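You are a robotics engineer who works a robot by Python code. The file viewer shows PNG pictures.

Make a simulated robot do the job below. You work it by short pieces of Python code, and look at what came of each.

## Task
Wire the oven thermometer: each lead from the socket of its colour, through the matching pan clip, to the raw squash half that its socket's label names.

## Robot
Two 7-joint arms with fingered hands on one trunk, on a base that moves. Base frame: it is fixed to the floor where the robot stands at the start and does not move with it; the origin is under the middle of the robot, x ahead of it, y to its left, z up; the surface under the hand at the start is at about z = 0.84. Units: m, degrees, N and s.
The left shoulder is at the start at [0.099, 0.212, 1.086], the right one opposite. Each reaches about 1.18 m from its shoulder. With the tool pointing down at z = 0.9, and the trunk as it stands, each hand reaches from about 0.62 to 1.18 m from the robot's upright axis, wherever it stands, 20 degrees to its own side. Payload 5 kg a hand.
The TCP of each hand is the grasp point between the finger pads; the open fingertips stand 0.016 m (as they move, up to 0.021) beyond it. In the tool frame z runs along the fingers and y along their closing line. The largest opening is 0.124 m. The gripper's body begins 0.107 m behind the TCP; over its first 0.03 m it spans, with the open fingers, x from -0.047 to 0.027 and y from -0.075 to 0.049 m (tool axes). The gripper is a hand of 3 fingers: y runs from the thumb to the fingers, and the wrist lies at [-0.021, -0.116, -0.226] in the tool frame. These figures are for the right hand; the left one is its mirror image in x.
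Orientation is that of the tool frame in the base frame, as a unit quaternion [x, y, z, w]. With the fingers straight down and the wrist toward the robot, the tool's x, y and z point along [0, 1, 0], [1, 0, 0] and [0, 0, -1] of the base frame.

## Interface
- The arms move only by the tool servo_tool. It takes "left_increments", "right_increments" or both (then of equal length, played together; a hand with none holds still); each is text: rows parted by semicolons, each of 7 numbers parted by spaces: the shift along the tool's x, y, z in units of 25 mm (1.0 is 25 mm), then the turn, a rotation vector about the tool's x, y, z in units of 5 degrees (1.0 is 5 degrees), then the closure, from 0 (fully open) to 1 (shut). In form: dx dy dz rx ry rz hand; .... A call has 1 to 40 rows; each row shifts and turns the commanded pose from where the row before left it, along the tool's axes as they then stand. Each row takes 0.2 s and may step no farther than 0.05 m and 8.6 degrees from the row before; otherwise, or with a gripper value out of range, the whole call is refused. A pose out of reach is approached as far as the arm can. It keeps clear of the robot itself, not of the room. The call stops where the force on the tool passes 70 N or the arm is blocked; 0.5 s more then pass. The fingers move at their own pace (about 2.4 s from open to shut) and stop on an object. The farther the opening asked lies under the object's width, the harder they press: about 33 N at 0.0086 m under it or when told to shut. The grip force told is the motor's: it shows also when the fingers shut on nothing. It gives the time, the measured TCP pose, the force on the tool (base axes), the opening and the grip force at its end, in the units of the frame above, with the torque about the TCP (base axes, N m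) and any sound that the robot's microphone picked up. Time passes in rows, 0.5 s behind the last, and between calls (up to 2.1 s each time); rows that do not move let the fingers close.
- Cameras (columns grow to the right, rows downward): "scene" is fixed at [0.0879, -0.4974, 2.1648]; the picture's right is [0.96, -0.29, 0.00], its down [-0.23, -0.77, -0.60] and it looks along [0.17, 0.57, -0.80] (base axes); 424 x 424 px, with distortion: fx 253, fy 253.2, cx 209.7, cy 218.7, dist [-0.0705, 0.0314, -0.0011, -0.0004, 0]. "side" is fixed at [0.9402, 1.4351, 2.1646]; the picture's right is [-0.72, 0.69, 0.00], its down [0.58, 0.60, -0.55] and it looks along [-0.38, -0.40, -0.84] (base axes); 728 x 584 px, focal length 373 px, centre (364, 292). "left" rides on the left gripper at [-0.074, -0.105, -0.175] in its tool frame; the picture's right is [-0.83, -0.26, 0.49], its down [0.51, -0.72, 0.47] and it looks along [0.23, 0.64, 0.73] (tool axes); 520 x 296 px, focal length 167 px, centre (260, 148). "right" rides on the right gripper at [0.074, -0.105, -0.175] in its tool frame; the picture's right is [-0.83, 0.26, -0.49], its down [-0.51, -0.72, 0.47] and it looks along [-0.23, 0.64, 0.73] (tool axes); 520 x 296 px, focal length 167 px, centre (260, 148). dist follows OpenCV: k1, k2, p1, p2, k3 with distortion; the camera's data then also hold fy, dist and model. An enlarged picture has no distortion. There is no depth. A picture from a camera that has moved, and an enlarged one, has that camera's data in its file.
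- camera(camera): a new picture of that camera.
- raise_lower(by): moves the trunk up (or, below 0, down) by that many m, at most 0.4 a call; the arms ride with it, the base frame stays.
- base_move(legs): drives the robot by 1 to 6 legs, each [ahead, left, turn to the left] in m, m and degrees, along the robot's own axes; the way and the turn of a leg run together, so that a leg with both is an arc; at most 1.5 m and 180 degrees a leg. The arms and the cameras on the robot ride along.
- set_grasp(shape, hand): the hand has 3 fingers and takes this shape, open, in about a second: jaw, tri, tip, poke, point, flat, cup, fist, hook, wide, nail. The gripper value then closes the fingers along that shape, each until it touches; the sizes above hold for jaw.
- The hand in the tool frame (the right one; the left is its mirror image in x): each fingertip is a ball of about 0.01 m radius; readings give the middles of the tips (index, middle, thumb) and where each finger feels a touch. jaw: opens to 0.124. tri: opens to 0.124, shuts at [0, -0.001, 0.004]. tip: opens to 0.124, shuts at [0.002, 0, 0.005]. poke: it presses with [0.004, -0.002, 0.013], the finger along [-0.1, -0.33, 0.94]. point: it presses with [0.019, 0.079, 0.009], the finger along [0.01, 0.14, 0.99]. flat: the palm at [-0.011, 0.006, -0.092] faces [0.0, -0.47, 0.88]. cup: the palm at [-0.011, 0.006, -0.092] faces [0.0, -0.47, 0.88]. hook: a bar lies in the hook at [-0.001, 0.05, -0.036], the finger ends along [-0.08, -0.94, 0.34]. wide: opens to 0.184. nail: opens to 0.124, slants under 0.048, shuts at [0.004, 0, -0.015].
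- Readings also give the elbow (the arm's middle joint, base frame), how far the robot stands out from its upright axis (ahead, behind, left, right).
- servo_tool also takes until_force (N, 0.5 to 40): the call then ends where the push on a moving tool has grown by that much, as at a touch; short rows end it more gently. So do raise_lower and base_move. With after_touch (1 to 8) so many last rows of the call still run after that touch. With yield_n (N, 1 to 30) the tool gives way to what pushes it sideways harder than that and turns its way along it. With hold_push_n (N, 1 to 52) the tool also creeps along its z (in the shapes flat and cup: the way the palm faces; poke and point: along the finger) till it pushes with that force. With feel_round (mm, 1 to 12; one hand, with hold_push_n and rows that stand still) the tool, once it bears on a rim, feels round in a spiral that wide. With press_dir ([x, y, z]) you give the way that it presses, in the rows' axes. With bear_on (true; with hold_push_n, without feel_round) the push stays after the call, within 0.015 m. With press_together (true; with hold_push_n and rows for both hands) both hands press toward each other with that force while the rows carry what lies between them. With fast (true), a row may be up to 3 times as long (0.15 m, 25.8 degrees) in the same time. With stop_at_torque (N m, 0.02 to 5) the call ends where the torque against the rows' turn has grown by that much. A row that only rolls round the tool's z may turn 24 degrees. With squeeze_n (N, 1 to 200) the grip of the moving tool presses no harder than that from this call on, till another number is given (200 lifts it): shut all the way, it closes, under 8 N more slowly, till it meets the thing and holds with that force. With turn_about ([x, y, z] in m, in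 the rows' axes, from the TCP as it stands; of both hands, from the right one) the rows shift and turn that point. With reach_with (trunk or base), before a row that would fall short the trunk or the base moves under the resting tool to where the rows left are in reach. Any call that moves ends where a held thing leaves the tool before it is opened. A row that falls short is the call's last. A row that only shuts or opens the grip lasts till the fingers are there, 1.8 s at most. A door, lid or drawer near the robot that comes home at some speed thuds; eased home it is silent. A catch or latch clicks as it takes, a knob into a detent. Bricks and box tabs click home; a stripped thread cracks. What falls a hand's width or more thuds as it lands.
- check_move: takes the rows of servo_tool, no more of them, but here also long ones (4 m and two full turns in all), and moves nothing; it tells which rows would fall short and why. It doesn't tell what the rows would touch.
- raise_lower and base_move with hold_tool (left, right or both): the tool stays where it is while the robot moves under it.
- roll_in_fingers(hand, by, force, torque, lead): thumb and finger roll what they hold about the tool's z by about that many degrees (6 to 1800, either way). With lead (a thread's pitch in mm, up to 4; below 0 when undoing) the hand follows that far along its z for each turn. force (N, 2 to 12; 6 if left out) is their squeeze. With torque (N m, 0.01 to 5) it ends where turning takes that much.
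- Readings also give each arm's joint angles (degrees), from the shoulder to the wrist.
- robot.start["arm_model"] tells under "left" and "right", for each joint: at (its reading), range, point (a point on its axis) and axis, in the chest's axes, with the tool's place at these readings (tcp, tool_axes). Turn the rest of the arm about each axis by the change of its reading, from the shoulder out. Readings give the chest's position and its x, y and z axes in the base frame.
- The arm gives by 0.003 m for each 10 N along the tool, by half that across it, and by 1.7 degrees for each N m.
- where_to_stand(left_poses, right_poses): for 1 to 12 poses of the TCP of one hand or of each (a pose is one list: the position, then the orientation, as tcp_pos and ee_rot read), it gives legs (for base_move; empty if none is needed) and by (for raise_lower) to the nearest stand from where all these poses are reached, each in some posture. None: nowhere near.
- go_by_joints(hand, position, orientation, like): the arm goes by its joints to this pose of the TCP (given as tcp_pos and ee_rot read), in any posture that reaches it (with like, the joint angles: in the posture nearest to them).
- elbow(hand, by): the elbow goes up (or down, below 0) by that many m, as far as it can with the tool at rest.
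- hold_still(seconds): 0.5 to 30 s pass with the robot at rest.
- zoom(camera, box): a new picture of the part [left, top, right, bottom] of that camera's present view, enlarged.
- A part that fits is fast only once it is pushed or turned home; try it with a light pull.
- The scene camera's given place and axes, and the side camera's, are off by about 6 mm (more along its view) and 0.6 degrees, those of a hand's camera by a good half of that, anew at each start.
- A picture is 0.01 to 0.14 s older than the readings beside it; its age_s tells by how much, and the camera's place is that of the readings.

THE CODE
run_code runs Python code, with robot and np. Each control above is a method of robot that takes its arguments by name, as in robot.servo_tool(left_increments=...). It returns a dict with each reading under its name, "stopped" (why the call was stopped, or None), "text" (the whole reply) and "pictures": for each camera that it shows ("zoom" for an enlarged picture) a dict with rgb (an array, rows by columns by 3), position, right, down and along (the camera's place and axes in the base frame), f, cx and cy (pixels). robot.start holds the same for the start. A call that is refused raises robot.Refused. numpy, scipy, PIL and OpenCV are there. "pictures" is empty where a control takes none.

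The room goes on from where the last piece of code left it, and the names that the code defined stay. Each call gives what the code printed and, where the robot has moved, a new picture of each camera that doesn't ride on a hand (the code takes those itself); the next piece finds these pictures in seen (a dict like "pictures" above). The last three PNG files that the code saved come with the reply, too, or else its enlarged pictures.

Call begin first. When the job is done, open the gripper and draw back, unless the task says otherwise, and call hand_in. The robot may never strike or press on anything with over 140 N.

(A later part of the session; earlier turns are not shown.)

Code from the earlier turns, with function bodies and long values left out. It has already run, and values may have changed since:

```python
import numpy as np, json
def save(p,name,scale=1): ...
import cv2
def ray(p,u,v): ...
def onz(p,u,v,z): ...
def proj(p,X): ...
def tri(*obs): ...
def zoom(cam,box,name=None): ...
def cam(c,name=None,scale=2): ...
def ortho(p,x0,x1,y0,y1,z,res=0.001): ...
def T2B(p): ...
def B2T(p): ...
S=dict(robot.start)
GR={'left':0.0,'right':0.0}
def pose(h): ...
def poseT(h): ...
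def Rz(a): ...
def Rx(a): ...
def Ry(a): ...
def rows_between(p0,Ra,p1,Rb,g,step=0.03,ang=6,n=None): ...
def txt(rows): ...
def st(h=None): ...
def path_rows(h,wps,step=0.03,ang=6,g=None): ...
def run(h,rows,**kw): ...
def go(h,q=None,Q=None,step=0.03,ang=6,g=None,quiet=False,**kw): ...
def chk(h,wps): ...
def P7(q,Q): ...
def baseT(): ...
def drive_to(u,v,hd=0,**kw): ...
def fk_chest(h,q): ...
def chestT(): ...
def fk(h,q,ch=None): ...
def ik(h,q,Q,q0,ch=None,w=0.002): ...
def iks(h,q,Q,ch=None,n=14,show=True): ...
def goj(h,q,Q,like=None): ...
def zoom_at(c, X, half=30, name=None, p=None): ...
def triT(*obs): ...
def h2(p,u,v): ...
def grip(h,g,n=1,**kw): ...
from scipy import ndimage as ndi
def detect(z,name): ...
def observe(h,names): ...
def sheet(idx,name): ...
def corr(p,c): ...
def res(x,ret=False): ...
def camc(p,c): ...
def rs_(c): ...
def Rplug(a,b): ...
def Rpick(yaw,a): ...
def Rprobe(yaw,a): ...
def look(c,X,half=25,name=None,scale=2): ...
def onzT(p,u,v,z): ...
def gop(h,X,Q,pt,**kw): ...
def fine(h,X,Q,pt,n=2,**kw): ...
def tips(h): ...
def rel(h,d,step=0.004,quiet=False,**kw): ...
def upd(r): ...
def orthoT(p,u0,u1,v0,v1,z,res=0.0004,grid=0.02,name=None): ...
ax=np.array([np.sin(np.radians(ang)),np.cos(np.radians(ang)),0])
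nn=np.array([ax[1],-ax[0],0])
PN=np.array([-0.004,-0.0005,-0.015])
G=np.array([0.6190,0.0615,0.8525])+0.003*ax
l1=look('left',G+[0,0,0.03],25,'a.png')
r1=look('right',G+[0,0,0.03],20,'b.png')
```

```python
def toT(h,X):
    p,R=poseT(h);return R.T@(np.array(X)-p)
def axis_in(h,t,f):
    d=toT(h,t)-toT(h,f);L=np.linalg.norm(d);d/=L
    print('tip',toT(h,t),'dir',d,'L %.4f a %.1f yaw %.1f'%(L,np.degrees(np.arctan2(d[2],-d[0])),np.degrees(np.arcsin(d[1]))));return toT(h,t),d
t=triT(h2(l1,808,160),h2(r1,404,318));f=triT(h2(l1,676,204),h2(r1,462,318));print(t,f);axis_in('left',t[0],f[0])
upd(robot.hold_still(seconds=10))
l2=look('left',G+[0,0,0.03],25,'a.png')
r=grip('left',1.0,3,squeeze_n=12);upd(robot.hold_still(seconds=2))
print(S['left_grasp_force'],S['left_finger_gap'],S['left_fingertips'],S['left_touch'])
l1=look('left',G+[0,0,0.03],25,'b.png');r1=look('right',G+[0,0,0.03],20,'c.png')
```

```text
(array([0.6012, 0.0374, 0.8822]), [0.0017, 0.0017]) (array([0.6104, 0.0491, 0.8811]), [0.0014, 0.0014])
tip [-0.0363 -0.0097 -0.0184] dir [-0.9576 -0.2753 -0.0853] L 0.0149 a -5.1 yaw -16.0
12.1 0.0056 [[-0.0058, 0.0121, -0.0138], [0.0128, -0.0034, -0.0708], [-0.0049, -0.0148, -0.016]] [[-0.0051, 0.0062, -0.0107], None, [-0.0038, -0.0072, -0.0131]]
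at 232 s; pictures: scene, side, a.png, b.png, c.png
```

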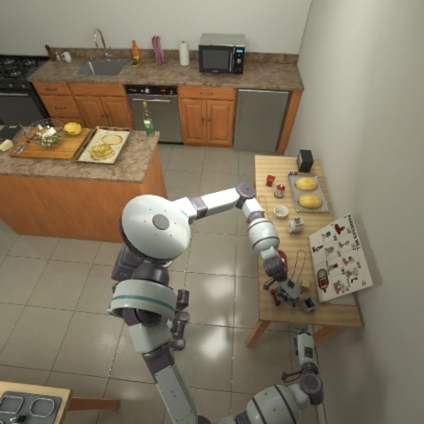

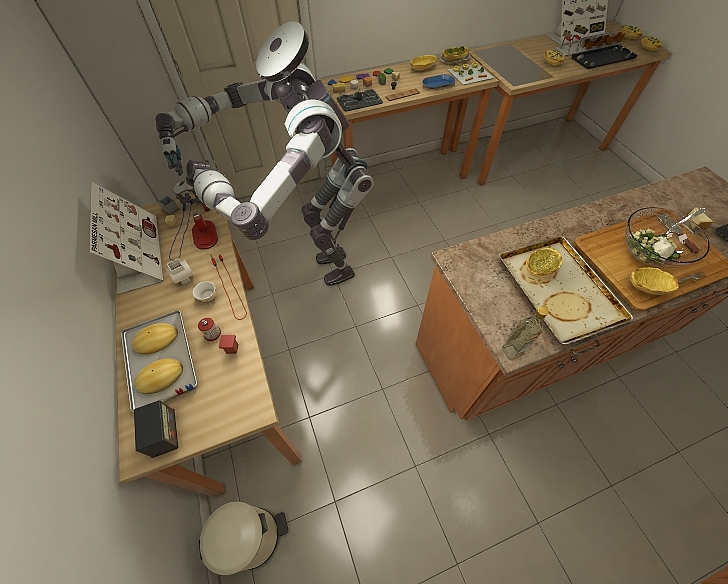

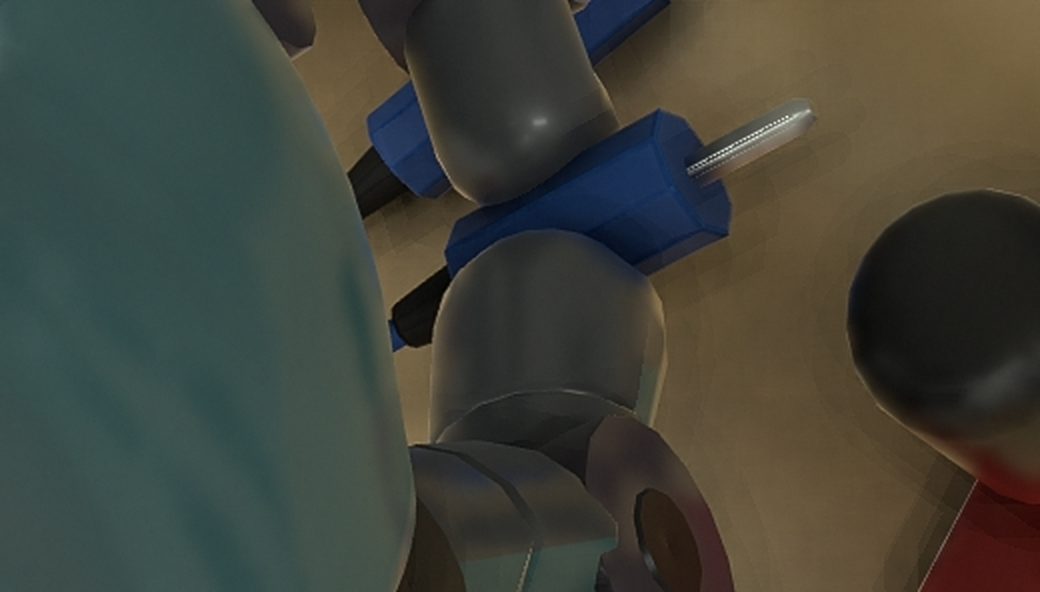

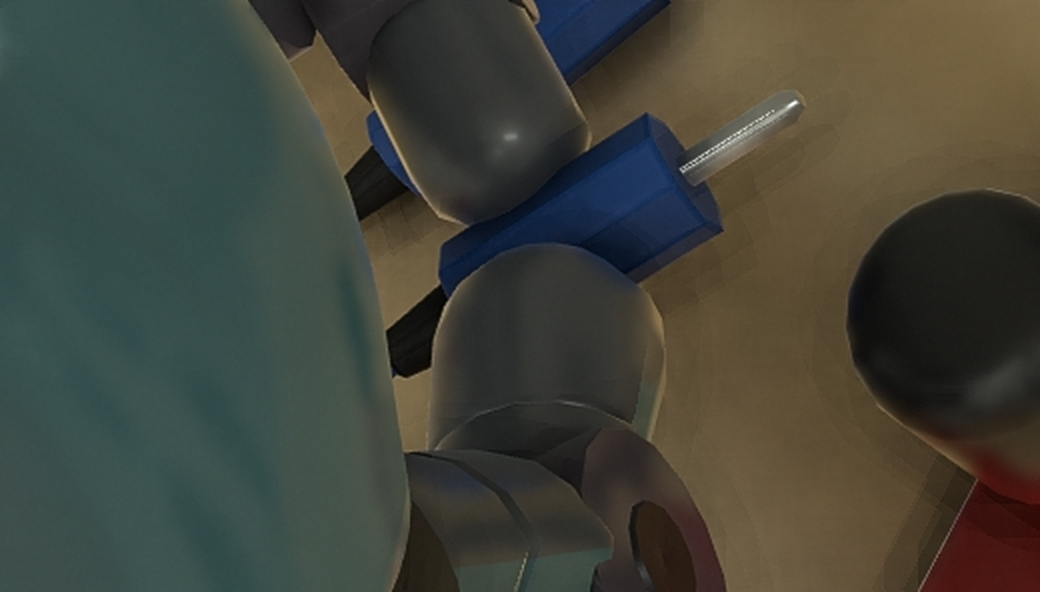

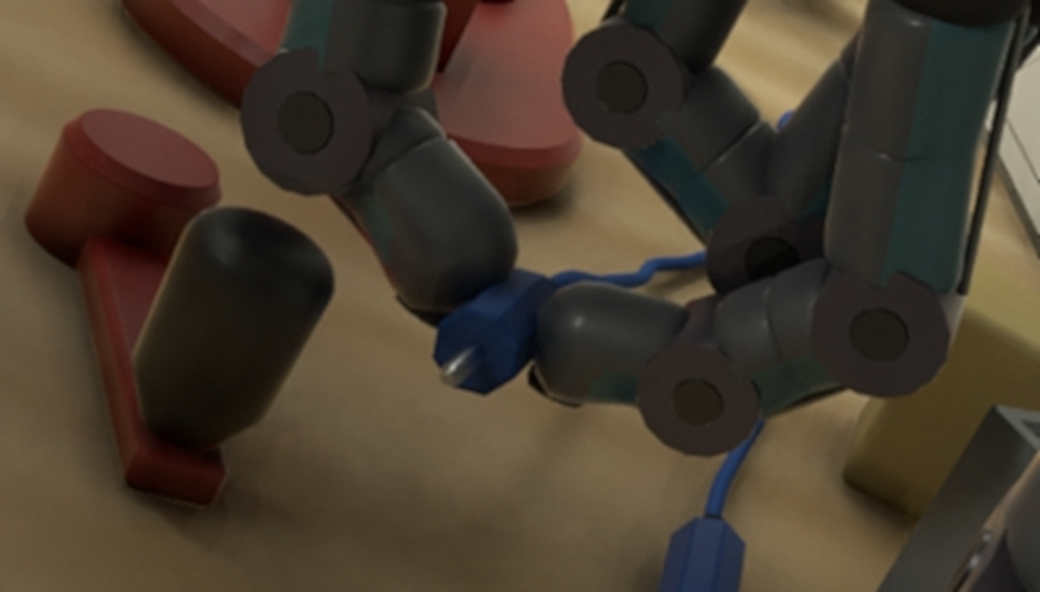

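```python
wp=[([0.63,0.10,1.10],Rpick(-20,10)),([0.64,0.12,1.35],Rpick(-15,45)),([0.64,0.10,1.55],Rpick(-15,75)),([0.62,0.10,1.72],Rpick(-15,80))]
print(chk('left',wp))
go('left',[0.626,0.075,0.95],None,step=0.015)
go('left',*wp[0],step=0.02,ang=4)
print(S['left_finger_gap'],S['left_touch'])
l1=look('left',poseT('left')[0]+[0,0,0.014],25,'a.png');cam('right','b.png')
```

```text
every row is in reach
left fingertips at the last pose, as now bent (base frame): [[0.625, -0.141, 1.729], [0.649, -0.085, 1.721], [0.605, -0.123, 1.729]]
left T [0.6259 0.0752 0.9516] x [ 0.376  0.927 -0.003] z [ 0.024 -0.013 -1.   ] F [-0.7  0.4  0. ] gap 0.0055 gf 12.0 J [106.4, 42.2, -82.6, 117.2, -129.8, 70.6, -122.7] elb [0.37 0.55 1.15]
left T [0.6281 0.0996 1.0981] x [ 0.335  0.928 -0.163] z [-0.056 -0.154 -0.987] F [ 0.9 -0.3 -0.4] gap 0.0055 gf 11.9 J [114.0, 46.1, -73.2, 115.1, -109.7, 73.2, -126.6] elb [0.35 0.58 1.21]
0.0055 [[-0.0053, 0.0056, -0.0126], None, [-0.0036, -0.0068, -0.012]]
at 236 s; pictures: scene, side, a.png, b.png
```

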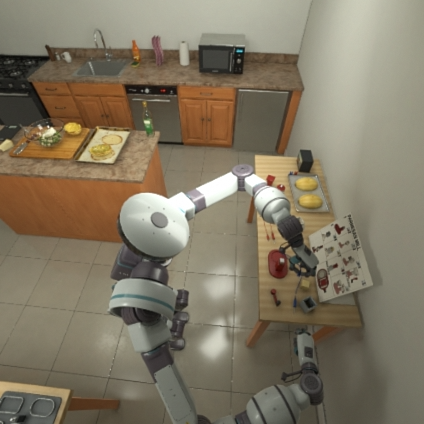

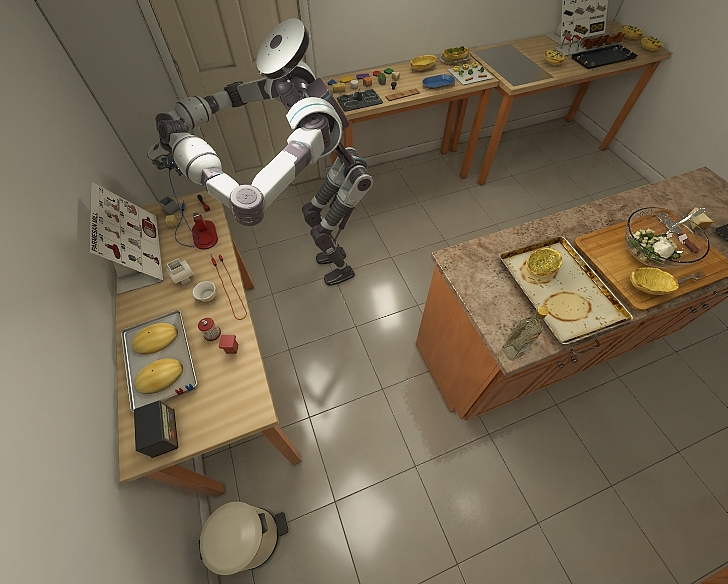

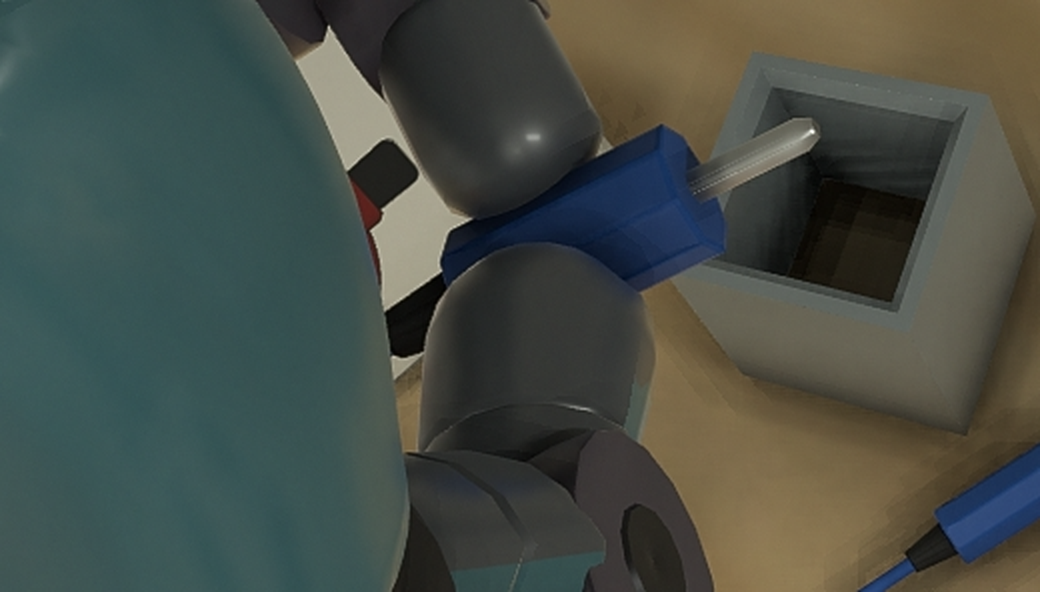

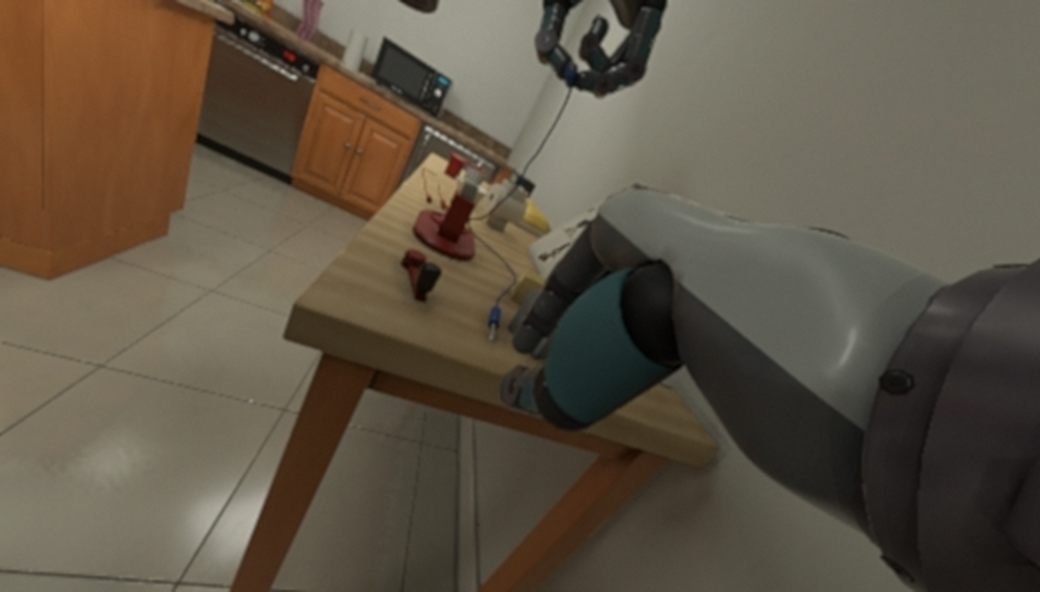

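```python
go('left',[0.66,0.12,1.35],Rpick(-15,45),step=0.02,ang=4)
print(S['left_finger_gap'],S['left_touch'])
cam('right','a.png')
go('left',[0.65,0.10,1.52],Rpick(-15,72),step=0.015,ang=4)
print(S['left_finger_gap'],S['left_touch'])
cam('right','b.png');zoom('side',[110,100,270,280],'c.png');
```

```text
left T [0.6626 0.1214 1.3505] x [ 0.183  0.68  -0.71 ] z [-0.183 -0.686 -0.704] F [-0.3  0.2 -0.5] gap 0.0064 gf 11.8 J [118.0, 46.8, -55.7, 97.8, -80.1, 68.2, -125.6] elb [0.35 0.59 1.24]
0.0064 [[-0.0026, 0.0053, -0.0097], None, [-0.0037, -0.0068, -0.0125]]
left T [0.6493 0.1015 1.5206] x [ 0.081  0.294 -0.952] z [-0.251 -0.919 -0.305] F [-0.3  0.2  0.4] gap 0.0064 gf 12.0 J [119.5, 42.8, -47.0, 91.4, -69.0, 60.0, -114.3] elb [0.37 0.57 1.26]
0.0064 [[-0.0031, 0.0046, -0.0107], None, [-0.0043, -0.0071, -0.0131]]
at 243 s; pictures: scene, side, a.png, b.png, c.png
```

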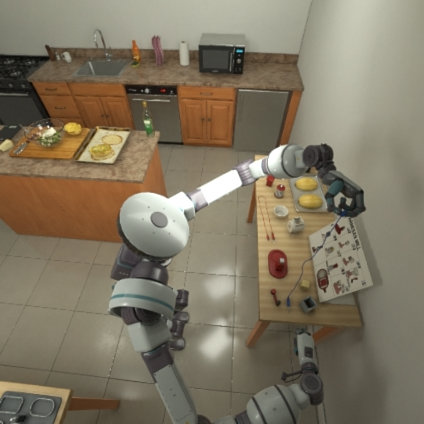

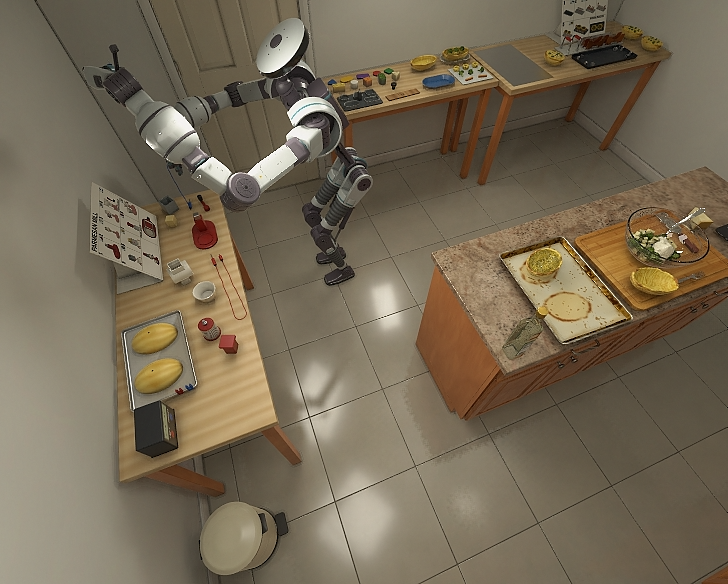

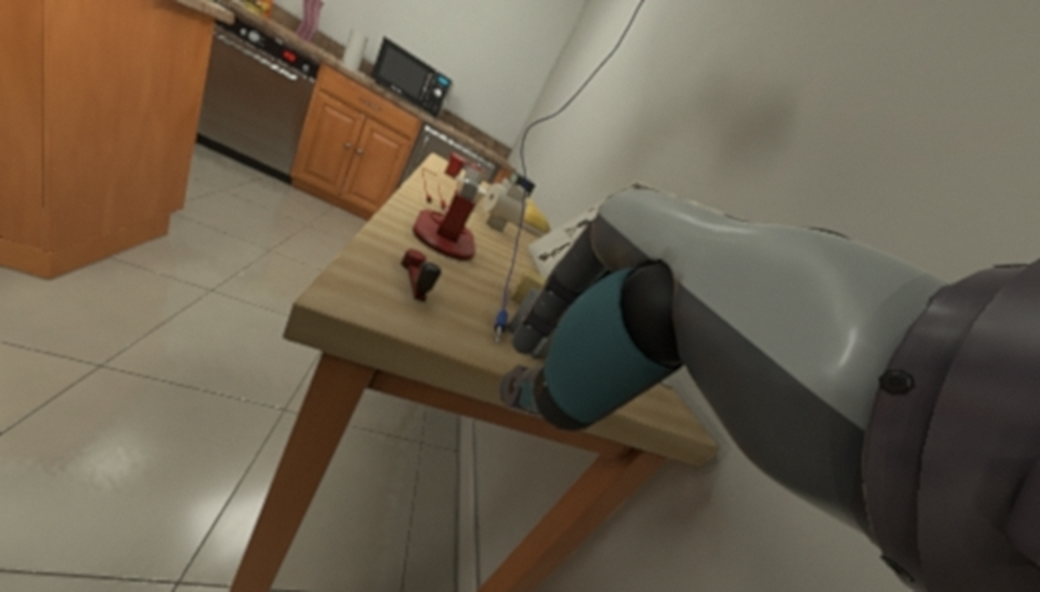

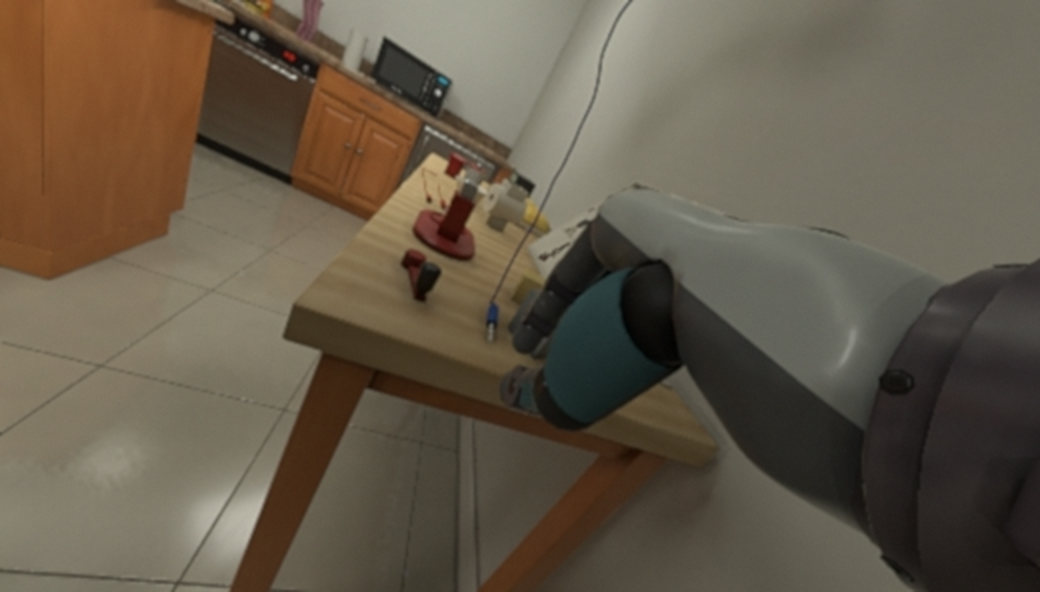

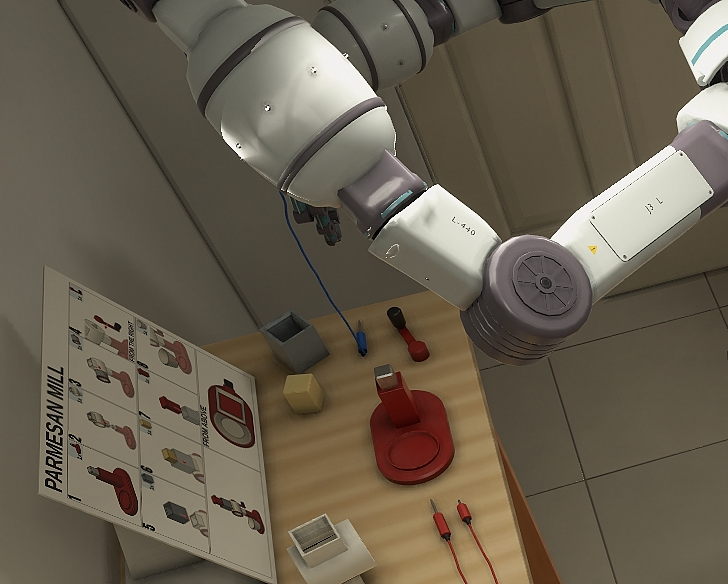

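```python
go('left',[0.645,0.09,1.60],Rpick(-15,78),step=0.01,ang=3)
go('left',[0.62,0.09,1.73],Rpick(-15,80),step=0.012,ang=3)
upd(robot.hold_still(seconds=4))
print(S['left_finger_gap'],S['left_touch'])
cam('right','a.png');r1=look('right',[0.62,0.09,1.0],45,'b.png')
l1=look('left',poseT('left')[0]+poseT('left')[1]@PN,25,'c.png')
```

```text
left T [0.6439 0.0865 1.6002] x [ 0.048  0.204 -0.978] z [-0.25  -0.945 -0.21 ] F [-0.4  0.2  0.5] gap 0.0064 gf 11.6 J [126.6, 39.3, -47.4, 86.1, -67.6, 59.1, -108.9] elb [0.38 0.54 1.3 ]
left T [0.6206 0.0926 1.7281] x [ 0.052  0.166 -0.985] z [-0.252 -0.952 -0.174] F [-0.4 -0.1  0.3] gap 0.0064 gf 12.1 J [137.5, 33.3, -45.6, 73.9, -66.9, 65.9, -106.9] elb [0.38 0.5  1.38]
0.0049 [[-0.0053, 0.0048, -0.0121], None, [-0.0033, -0.007, -0.0124]]
at 253 s; pictures: scene, side, a.png, b.png, c.png
```

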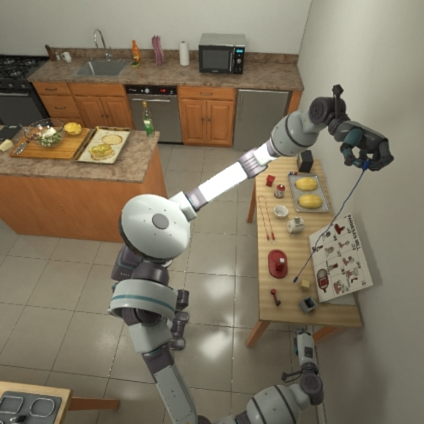

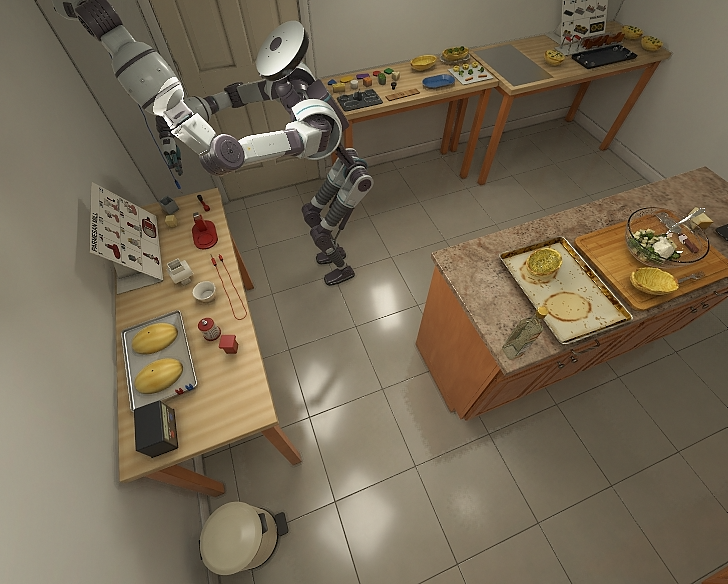

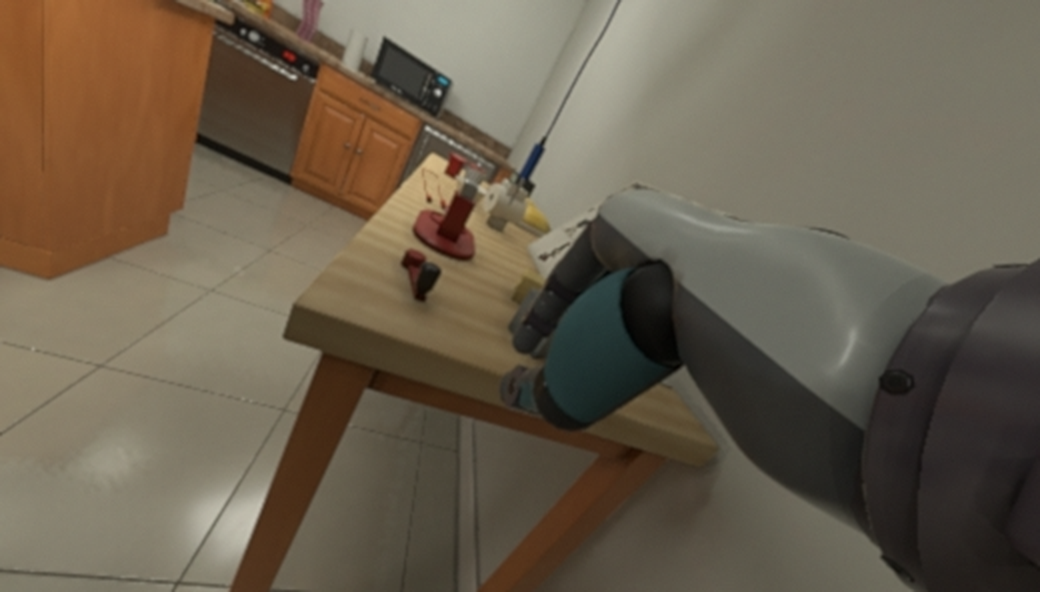

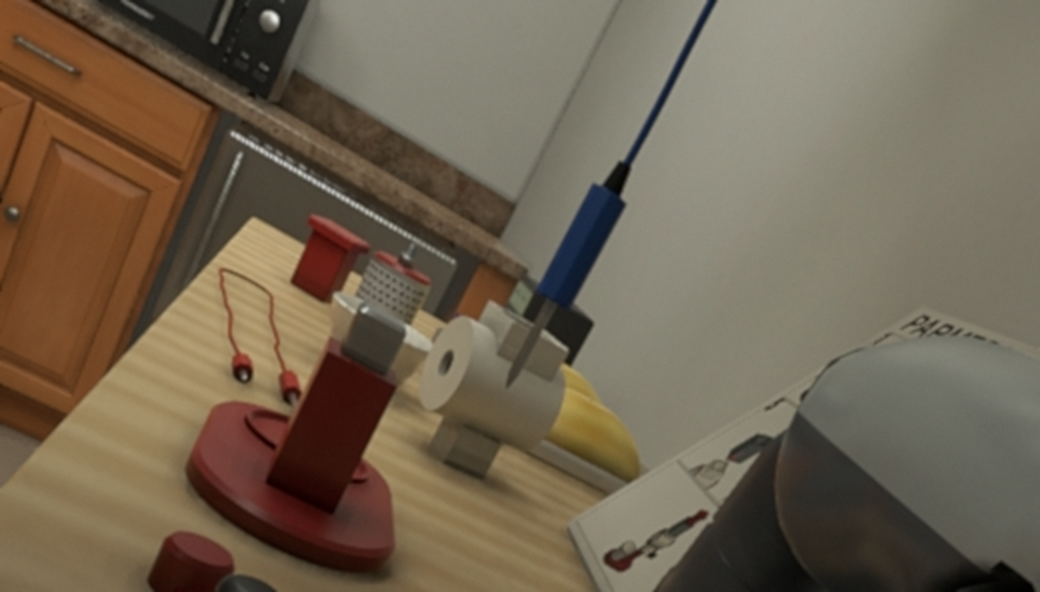

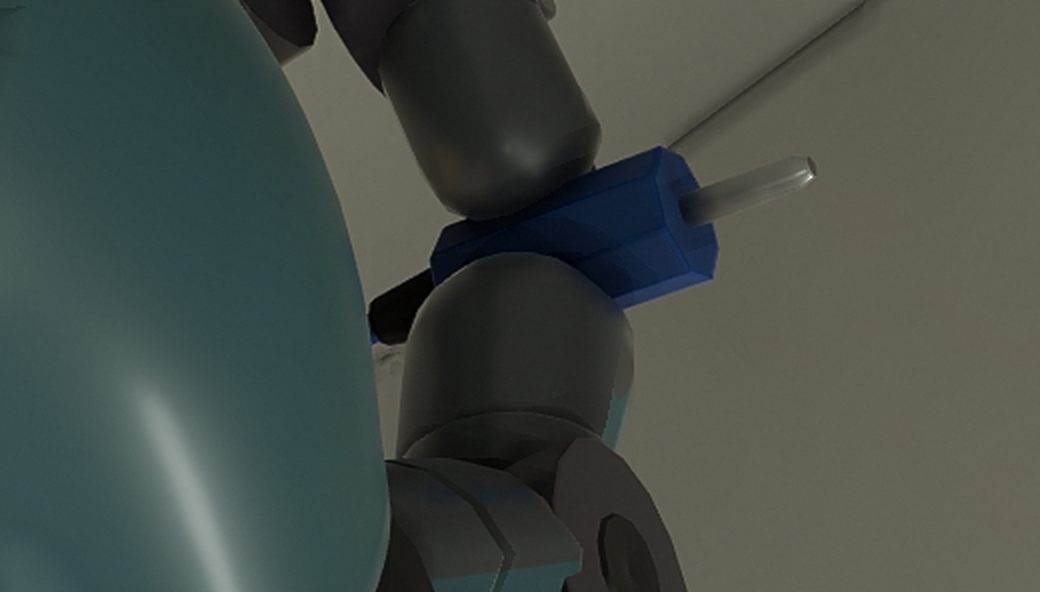

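```python
RQ=Rprobe(0,40)
print(chk('right',[([0.63,-0.10,1.02],Rprobe(30,55)),([0.62,-0.01,1.02],RQ)]))
go('right',[0.63,-0.11,1.02],Rprobe(30,55),g=0.7,squeeze_n=12)
go('right',[0.62,0.0,1.02],RQ,g=0.7)
print(S['left_finger_gap'],S['left_grasp_force'])
r1=look('right',[0.62,0.09,0.99],45,'a.png')
s1=look('side',[0.62,0.09,0.99],25,'b.png',1)
upd(robot.hold_still(seconds=0.5))
r2=look('right',[0.62,0.09,0.99],45,'c.png')
```

```text
every row is in reach
right fingertips at the last pose, as now bent (base frame): [[0.588, -0.246, 1.019], [0.547, -0.292, 1.047], [0.556, -0.237, 1.018]]
right T [ 0.6316 -0.1101  1.0204] x [-0.408  0.708  0.577] z [-0.289  0.499 -0.817] F [-1.  -0.2  0.2] gap 0.0364 gf 0.0 J [97.4, 59.1, -65.4, 103.4, 105.4, -54.9, 16.7] elb [ 0.25 -0.56  1.14]
right T [0.6195 0.0003 1.0206] x [0.001 0.647 0.762] z [ 0.004  0.762 -0.647] F [ 0.2  0.4 -0.3] gap 0.0366 gf 0.0 J [92.9, 57.8, -68.7, 121.4, 58.0, -39.7, 86.2] elb [ 0.25 -0.55  1.11]
0.0054 11.5
at 258 s; pictures: scene, side, a.png, b.png, c.png
```

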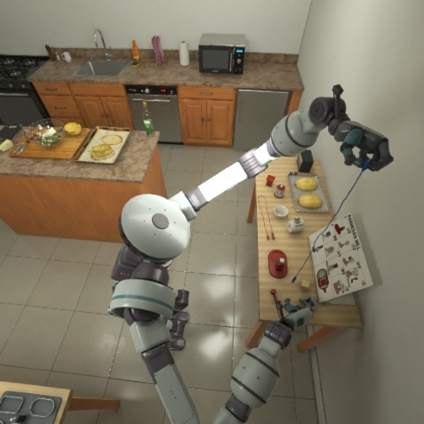

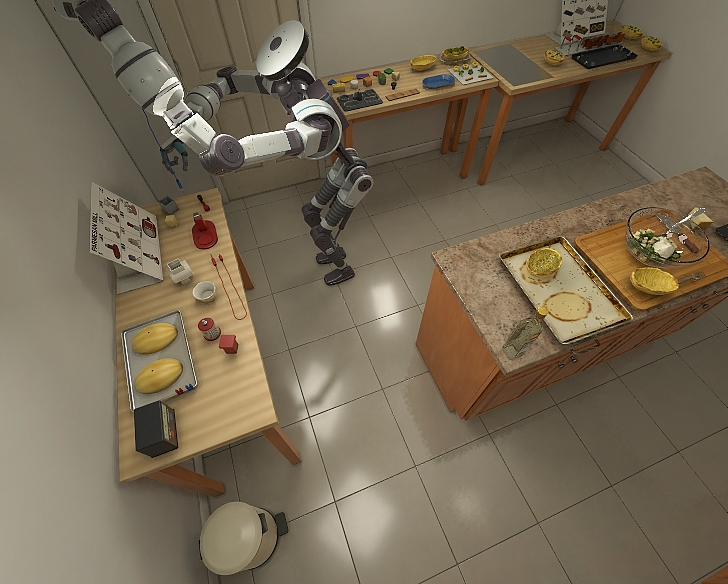

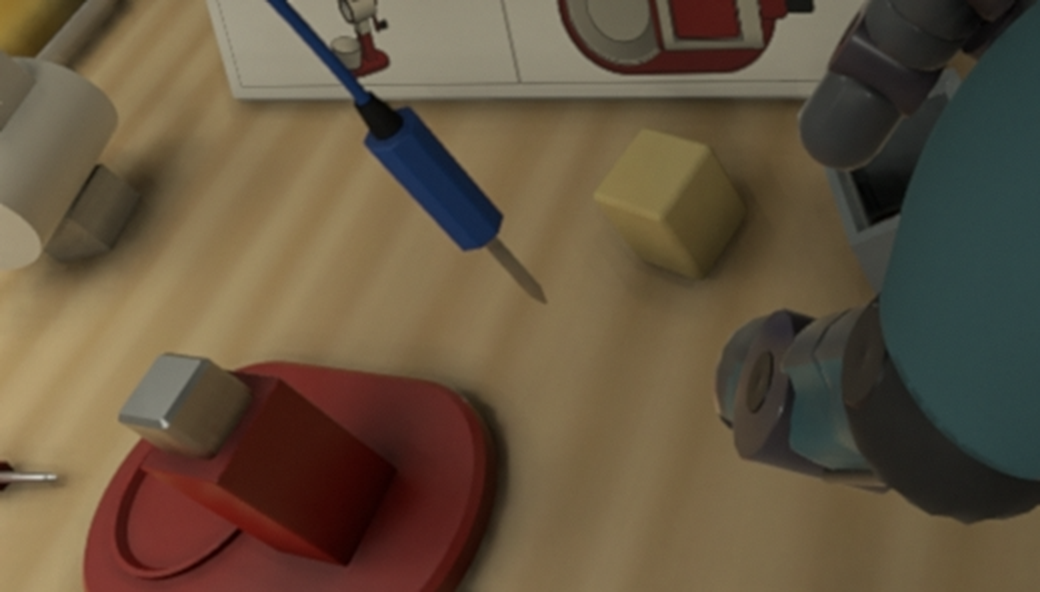

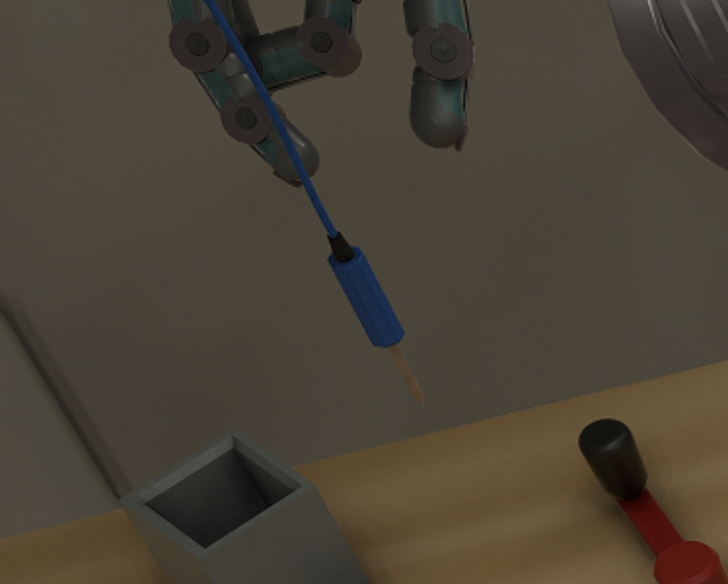

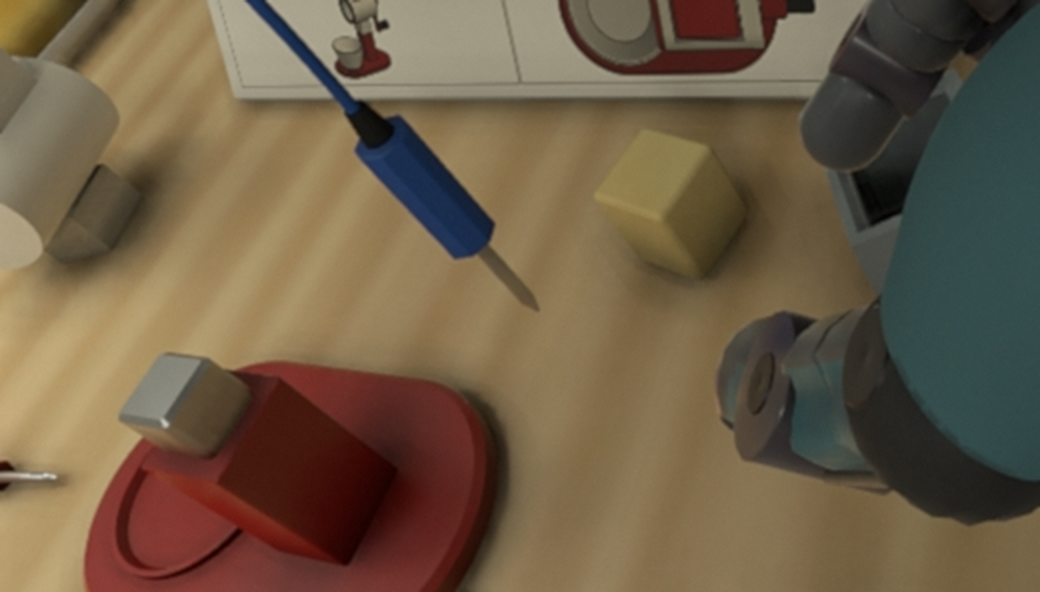

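```python
print('tip',triT(h2(r1,547,304),(s1,423,405)),'front',triT(h2(r1,482,233),(s1,389,338)),'relief',triT(h2(r1,364,98),(s1,335,235)))
def colmask(im,col):
    im=np.asarray(im).astype(float)
    if col=='b': return (im[...,2]>1.5*im[...,0])&(im[...,2]>1.3*im[...,1])&(im[...,2]>30)
    return (im[...,0]>2.3*im[...,1])&(im[...,0]>2.3*im[...,2])&(im[...,0]>45)
def blob(z,X,col,open_mm=6):
    d=np.linalg.norm(T2B(X)-z['position']);s=z['f']/d/1000;k=max(3,int(open_mm*s))
    m=cv2.morphologyEx(colmask(z['rgb'],col).astype('uint8'),cv2.MORPH_OPEN,cv2.getStructuringElement(cv2.MORPH_ELLIPSE,(k,k)))
    lab,n=ndi.label(m);u,v=proj(z,T2B(X));c=[ndi.center_of_mass(lab==i)[::-1] for i in range(1,n+1)]
    return min(c,key=lambda c:np.hypot(c[0]-u,c[1]-v))
def track(X,col,n=6,cams=('right','side')):
    out=[]
    for i in range(n):
        zs=[look(c,X,45 if c!='side' else 25) for c in cams]
        Y,e=triT(*[(z,*blob(z,X,col)) for z in zs]);out.append(Y);print(S['clock'],Y,e)
        if i<n-1: upd(robot.hold_still(seconds=0.5))
    return np.array(out)
tr=track([0.62,0.09,1.0],'b')
print(tr.mean(0),S['left_finger_gap'])
```

```text
tip (array([0.6289, 0.1027, 0.9651]), [0.0001, 0.0001]) front (array([0.6283, 0.103 , 0.9996]), [0.0002, 0.0002]) relief (array([0.6283, 0.1039, 1.0511]), [0.0001, 0.0001])
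258.0 [0.6264 0.106  1.019 ] [0.0001, 0.0001]
258.9 [0.6257 0.1065 1.0191] [0.0002, 0.0002]
259.5 [0.6257 0.1065 1.019 ] [0.0002, 0.0002]
260.0 [0.6257 0.1065 1.019 ] [0.0002, 0.0002]
260.5 [0.6257 0.1064 1.019 ] [0.0002, 0.0002]
261.0 [0.6257 0.1064 1.019 ] [0.0002, 0.0002]
[0.6258 0.1064 1.019 ] 0.0054
at 261 s; pictures: scene, side, 379_zoom.png, 382_zoom.png, 384_zoom.png
```

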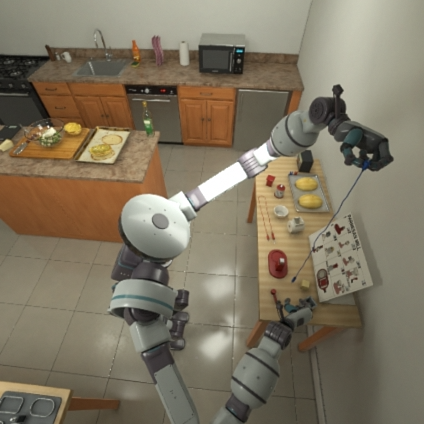

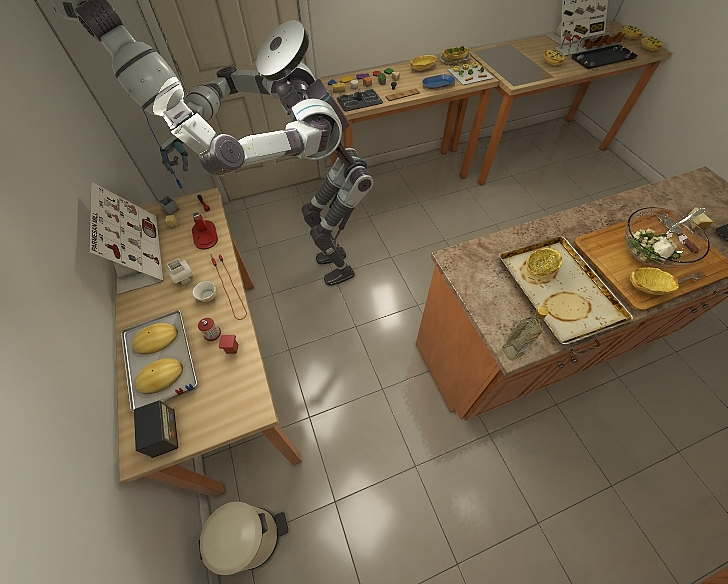

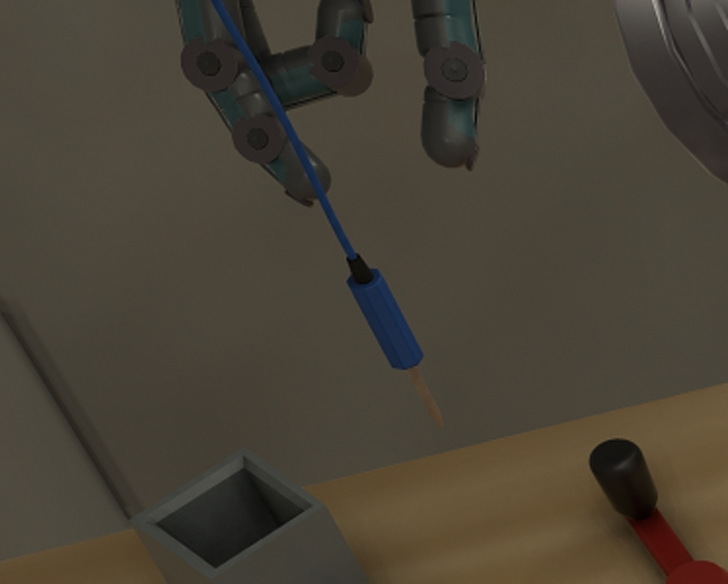

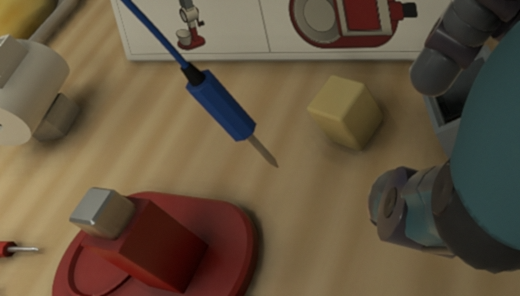

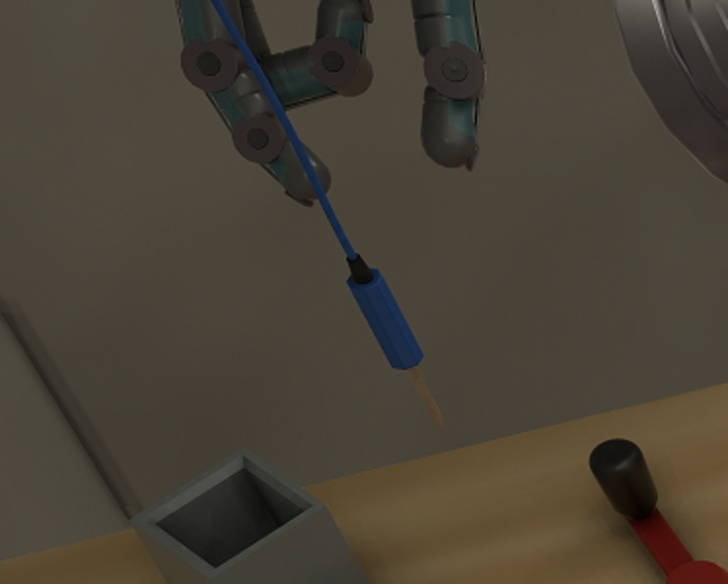

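```python
PCR=np.array([0.001,-0.0005,0.0035])
H=tr[-1]+[0,0,-0.001]
gop('right',H+[0,-0.03,0],RQ,PCR,step=0.012)
gop('right',H,RQ,PCR,step=0.006)
upd(robot.hold_still(seconds=0.7))
print(tips('right')-H,S['right_fingertips'])
r1=look('right',H,25,'a.png');s1=look('side',H,20,'b.png',1);c1=look('scene',H,20,'c.png',2)
```

```text
right T [0.6262 0.0748 1.0201] x [0.004 0.644 0.765] z [-0.001  0.765 -0.644] F [-0.4  0.3 -0.8] gap 0.0366 gf 0.1 J [93.1, 48.9, -68.9, 119.9, 50.9, -44.9, 93.0] elb [ 0.3  -0.5   1.09]
right T [0.628  0.1026 1.0181] x [-0.001  0.641  0.767] z [ 0.004  0.767 -0.641] F [ 1.   1.1 -0.1] gap 0.0366 gf 0.1 J [92.4, 45.3, -68.5, 119.4, 47.4, -47.1, 95.3] elb [ 0.32 -0.48  1.07]
[[ 0.0306  0.001  -0.0016]
 [-0.002  -0.0558  0.0263]
 [-0.0275 -0.001  -0.0012]] [[0.0017, 0.0286, 0.0049], [-0.0133, -0.0038, -0.0567], [0.0008, -0.0295, 0.0029]]
at 265 s; pictures: scene, side, a.png, b.png, c.png
```

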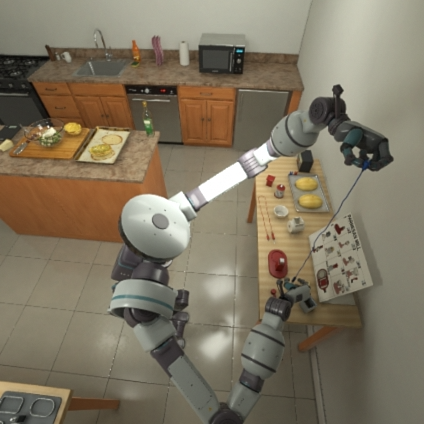

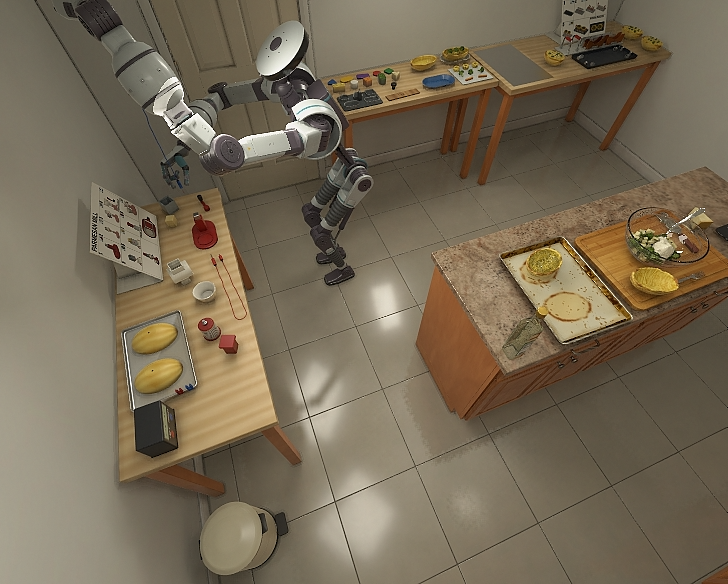

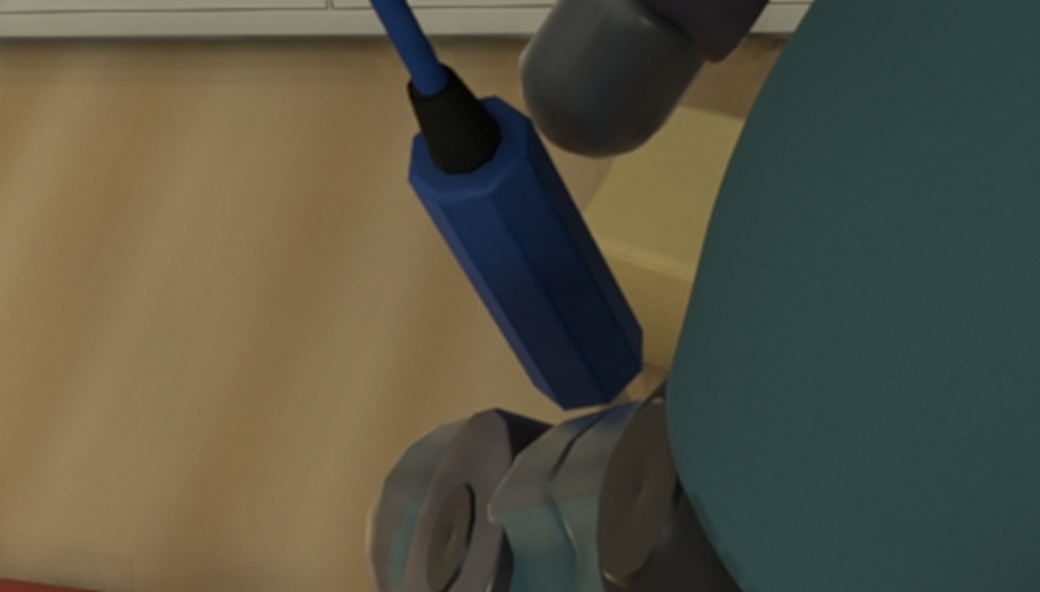

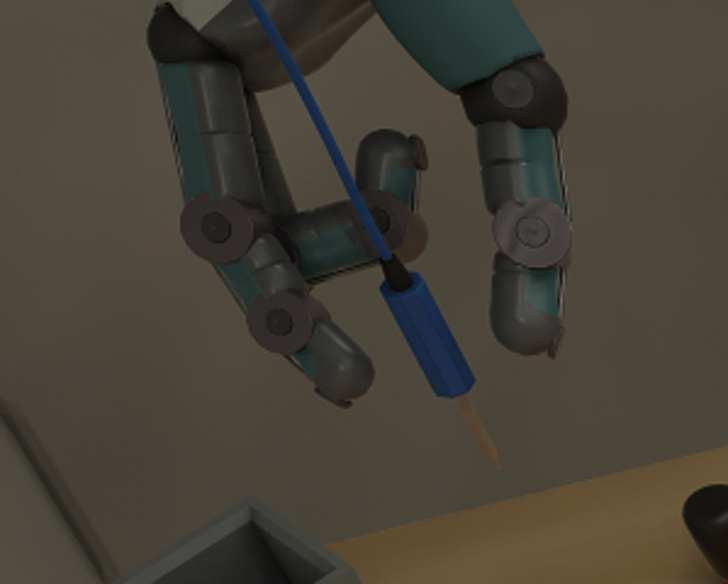

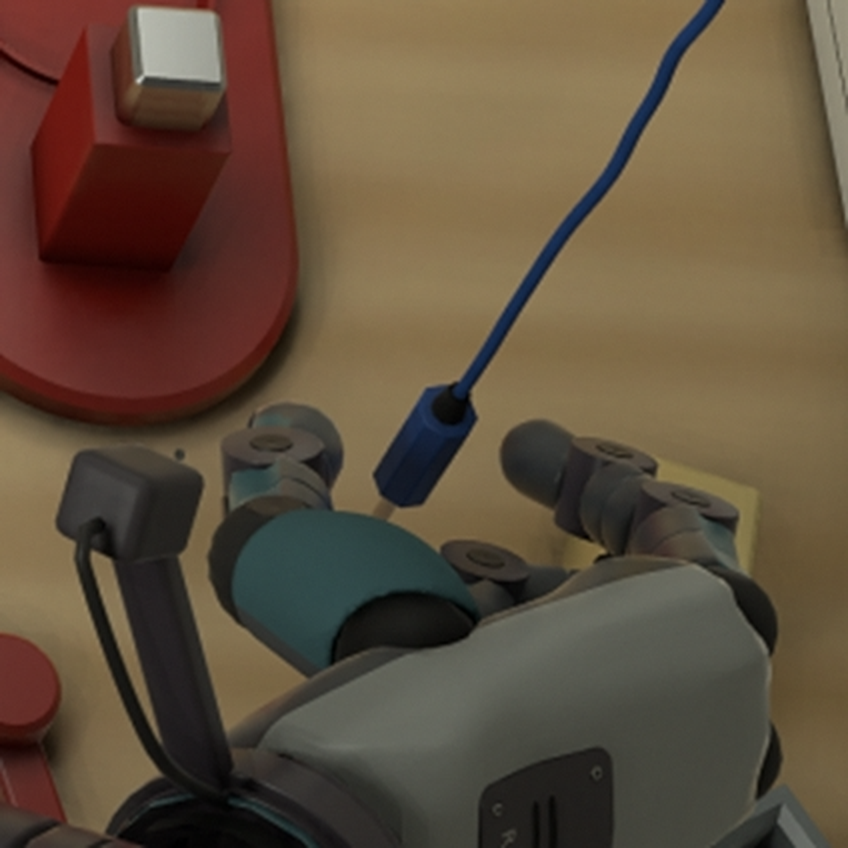

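```python
I=triT((s1,344,367),h2(c1,538,458));Th=triT((s1,525,322),h2(c1,298,448));Hc=triT((s1,428,337),h2(c1,425,448));print(I,Th,Hc,Hc[0]-(I[0]+Th[0])/2)
I2=triT((s1,344,367),h2(r1,598,80));H2=triT((s1,428,337),h2(r1,530,255));print(I2,H2,tips('right'))
```

```text
(array([0.6565, 0.0991, 1.0119]), [0.0023, 0.0023]) (array([0.6009, 0.0969, 1.0107]), [0.0022, 0.0022]) (array([0.6295, 0.0979, 1.0145]), [0.0023, 0.0023]) [ 0.0008 -0.      0.0032]
(array([0.6531, 0.1059, 1.0164]), [0.0003, 0.0003]) (array([0.626 , 0.1058, 1.0196]), [0.0001, 0.0001]) [[0.6563 0.1074 1.0165]
 [0.6237 0.0506 1.0444]
 [0.5982 0.1054 1.0169]]
at 265 s; pictures: none, as the robot has not moved
```

```python
r=grip('right',0.84,2,squeeze_n=10);r=grip('right',1.0,4,squeeze_n=10)
upd(robot.hold_still(seconds=1))
for h in('right','left'): print(S[h+'_grasp_force'],S[h+'_finger_gap'],S[h+'_fingertips'],S[h+'_touch'])
r1=look('right',H,25,'a.png');s1=look('side',H,20,'b.png',1);c1=look('scene',H,20,'c.png',2)
```

```text
10.5 0.0106 [[0.0029, 0.0153, 0.0053], [-0.0132, -0.002, -0.0704], [-0.0002, -0.0141, 0.0035]] [[0.0023, 0.0077, 0.0056], None, [0.0008, -0.0057, 0.004]]
11.6 0.0054 [[-0.0063, 0.0117, -0.0153], [0.0128, -0.0034, -0.0708], [-0.0039, -0.0138, -0.016]] [[-0.0062, 0.0053, -0.0117], None, [-0.0028, -0.0071, -0.0121]]
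at 269 s; pictures: scene, side, a.png, b.png, c.png
```

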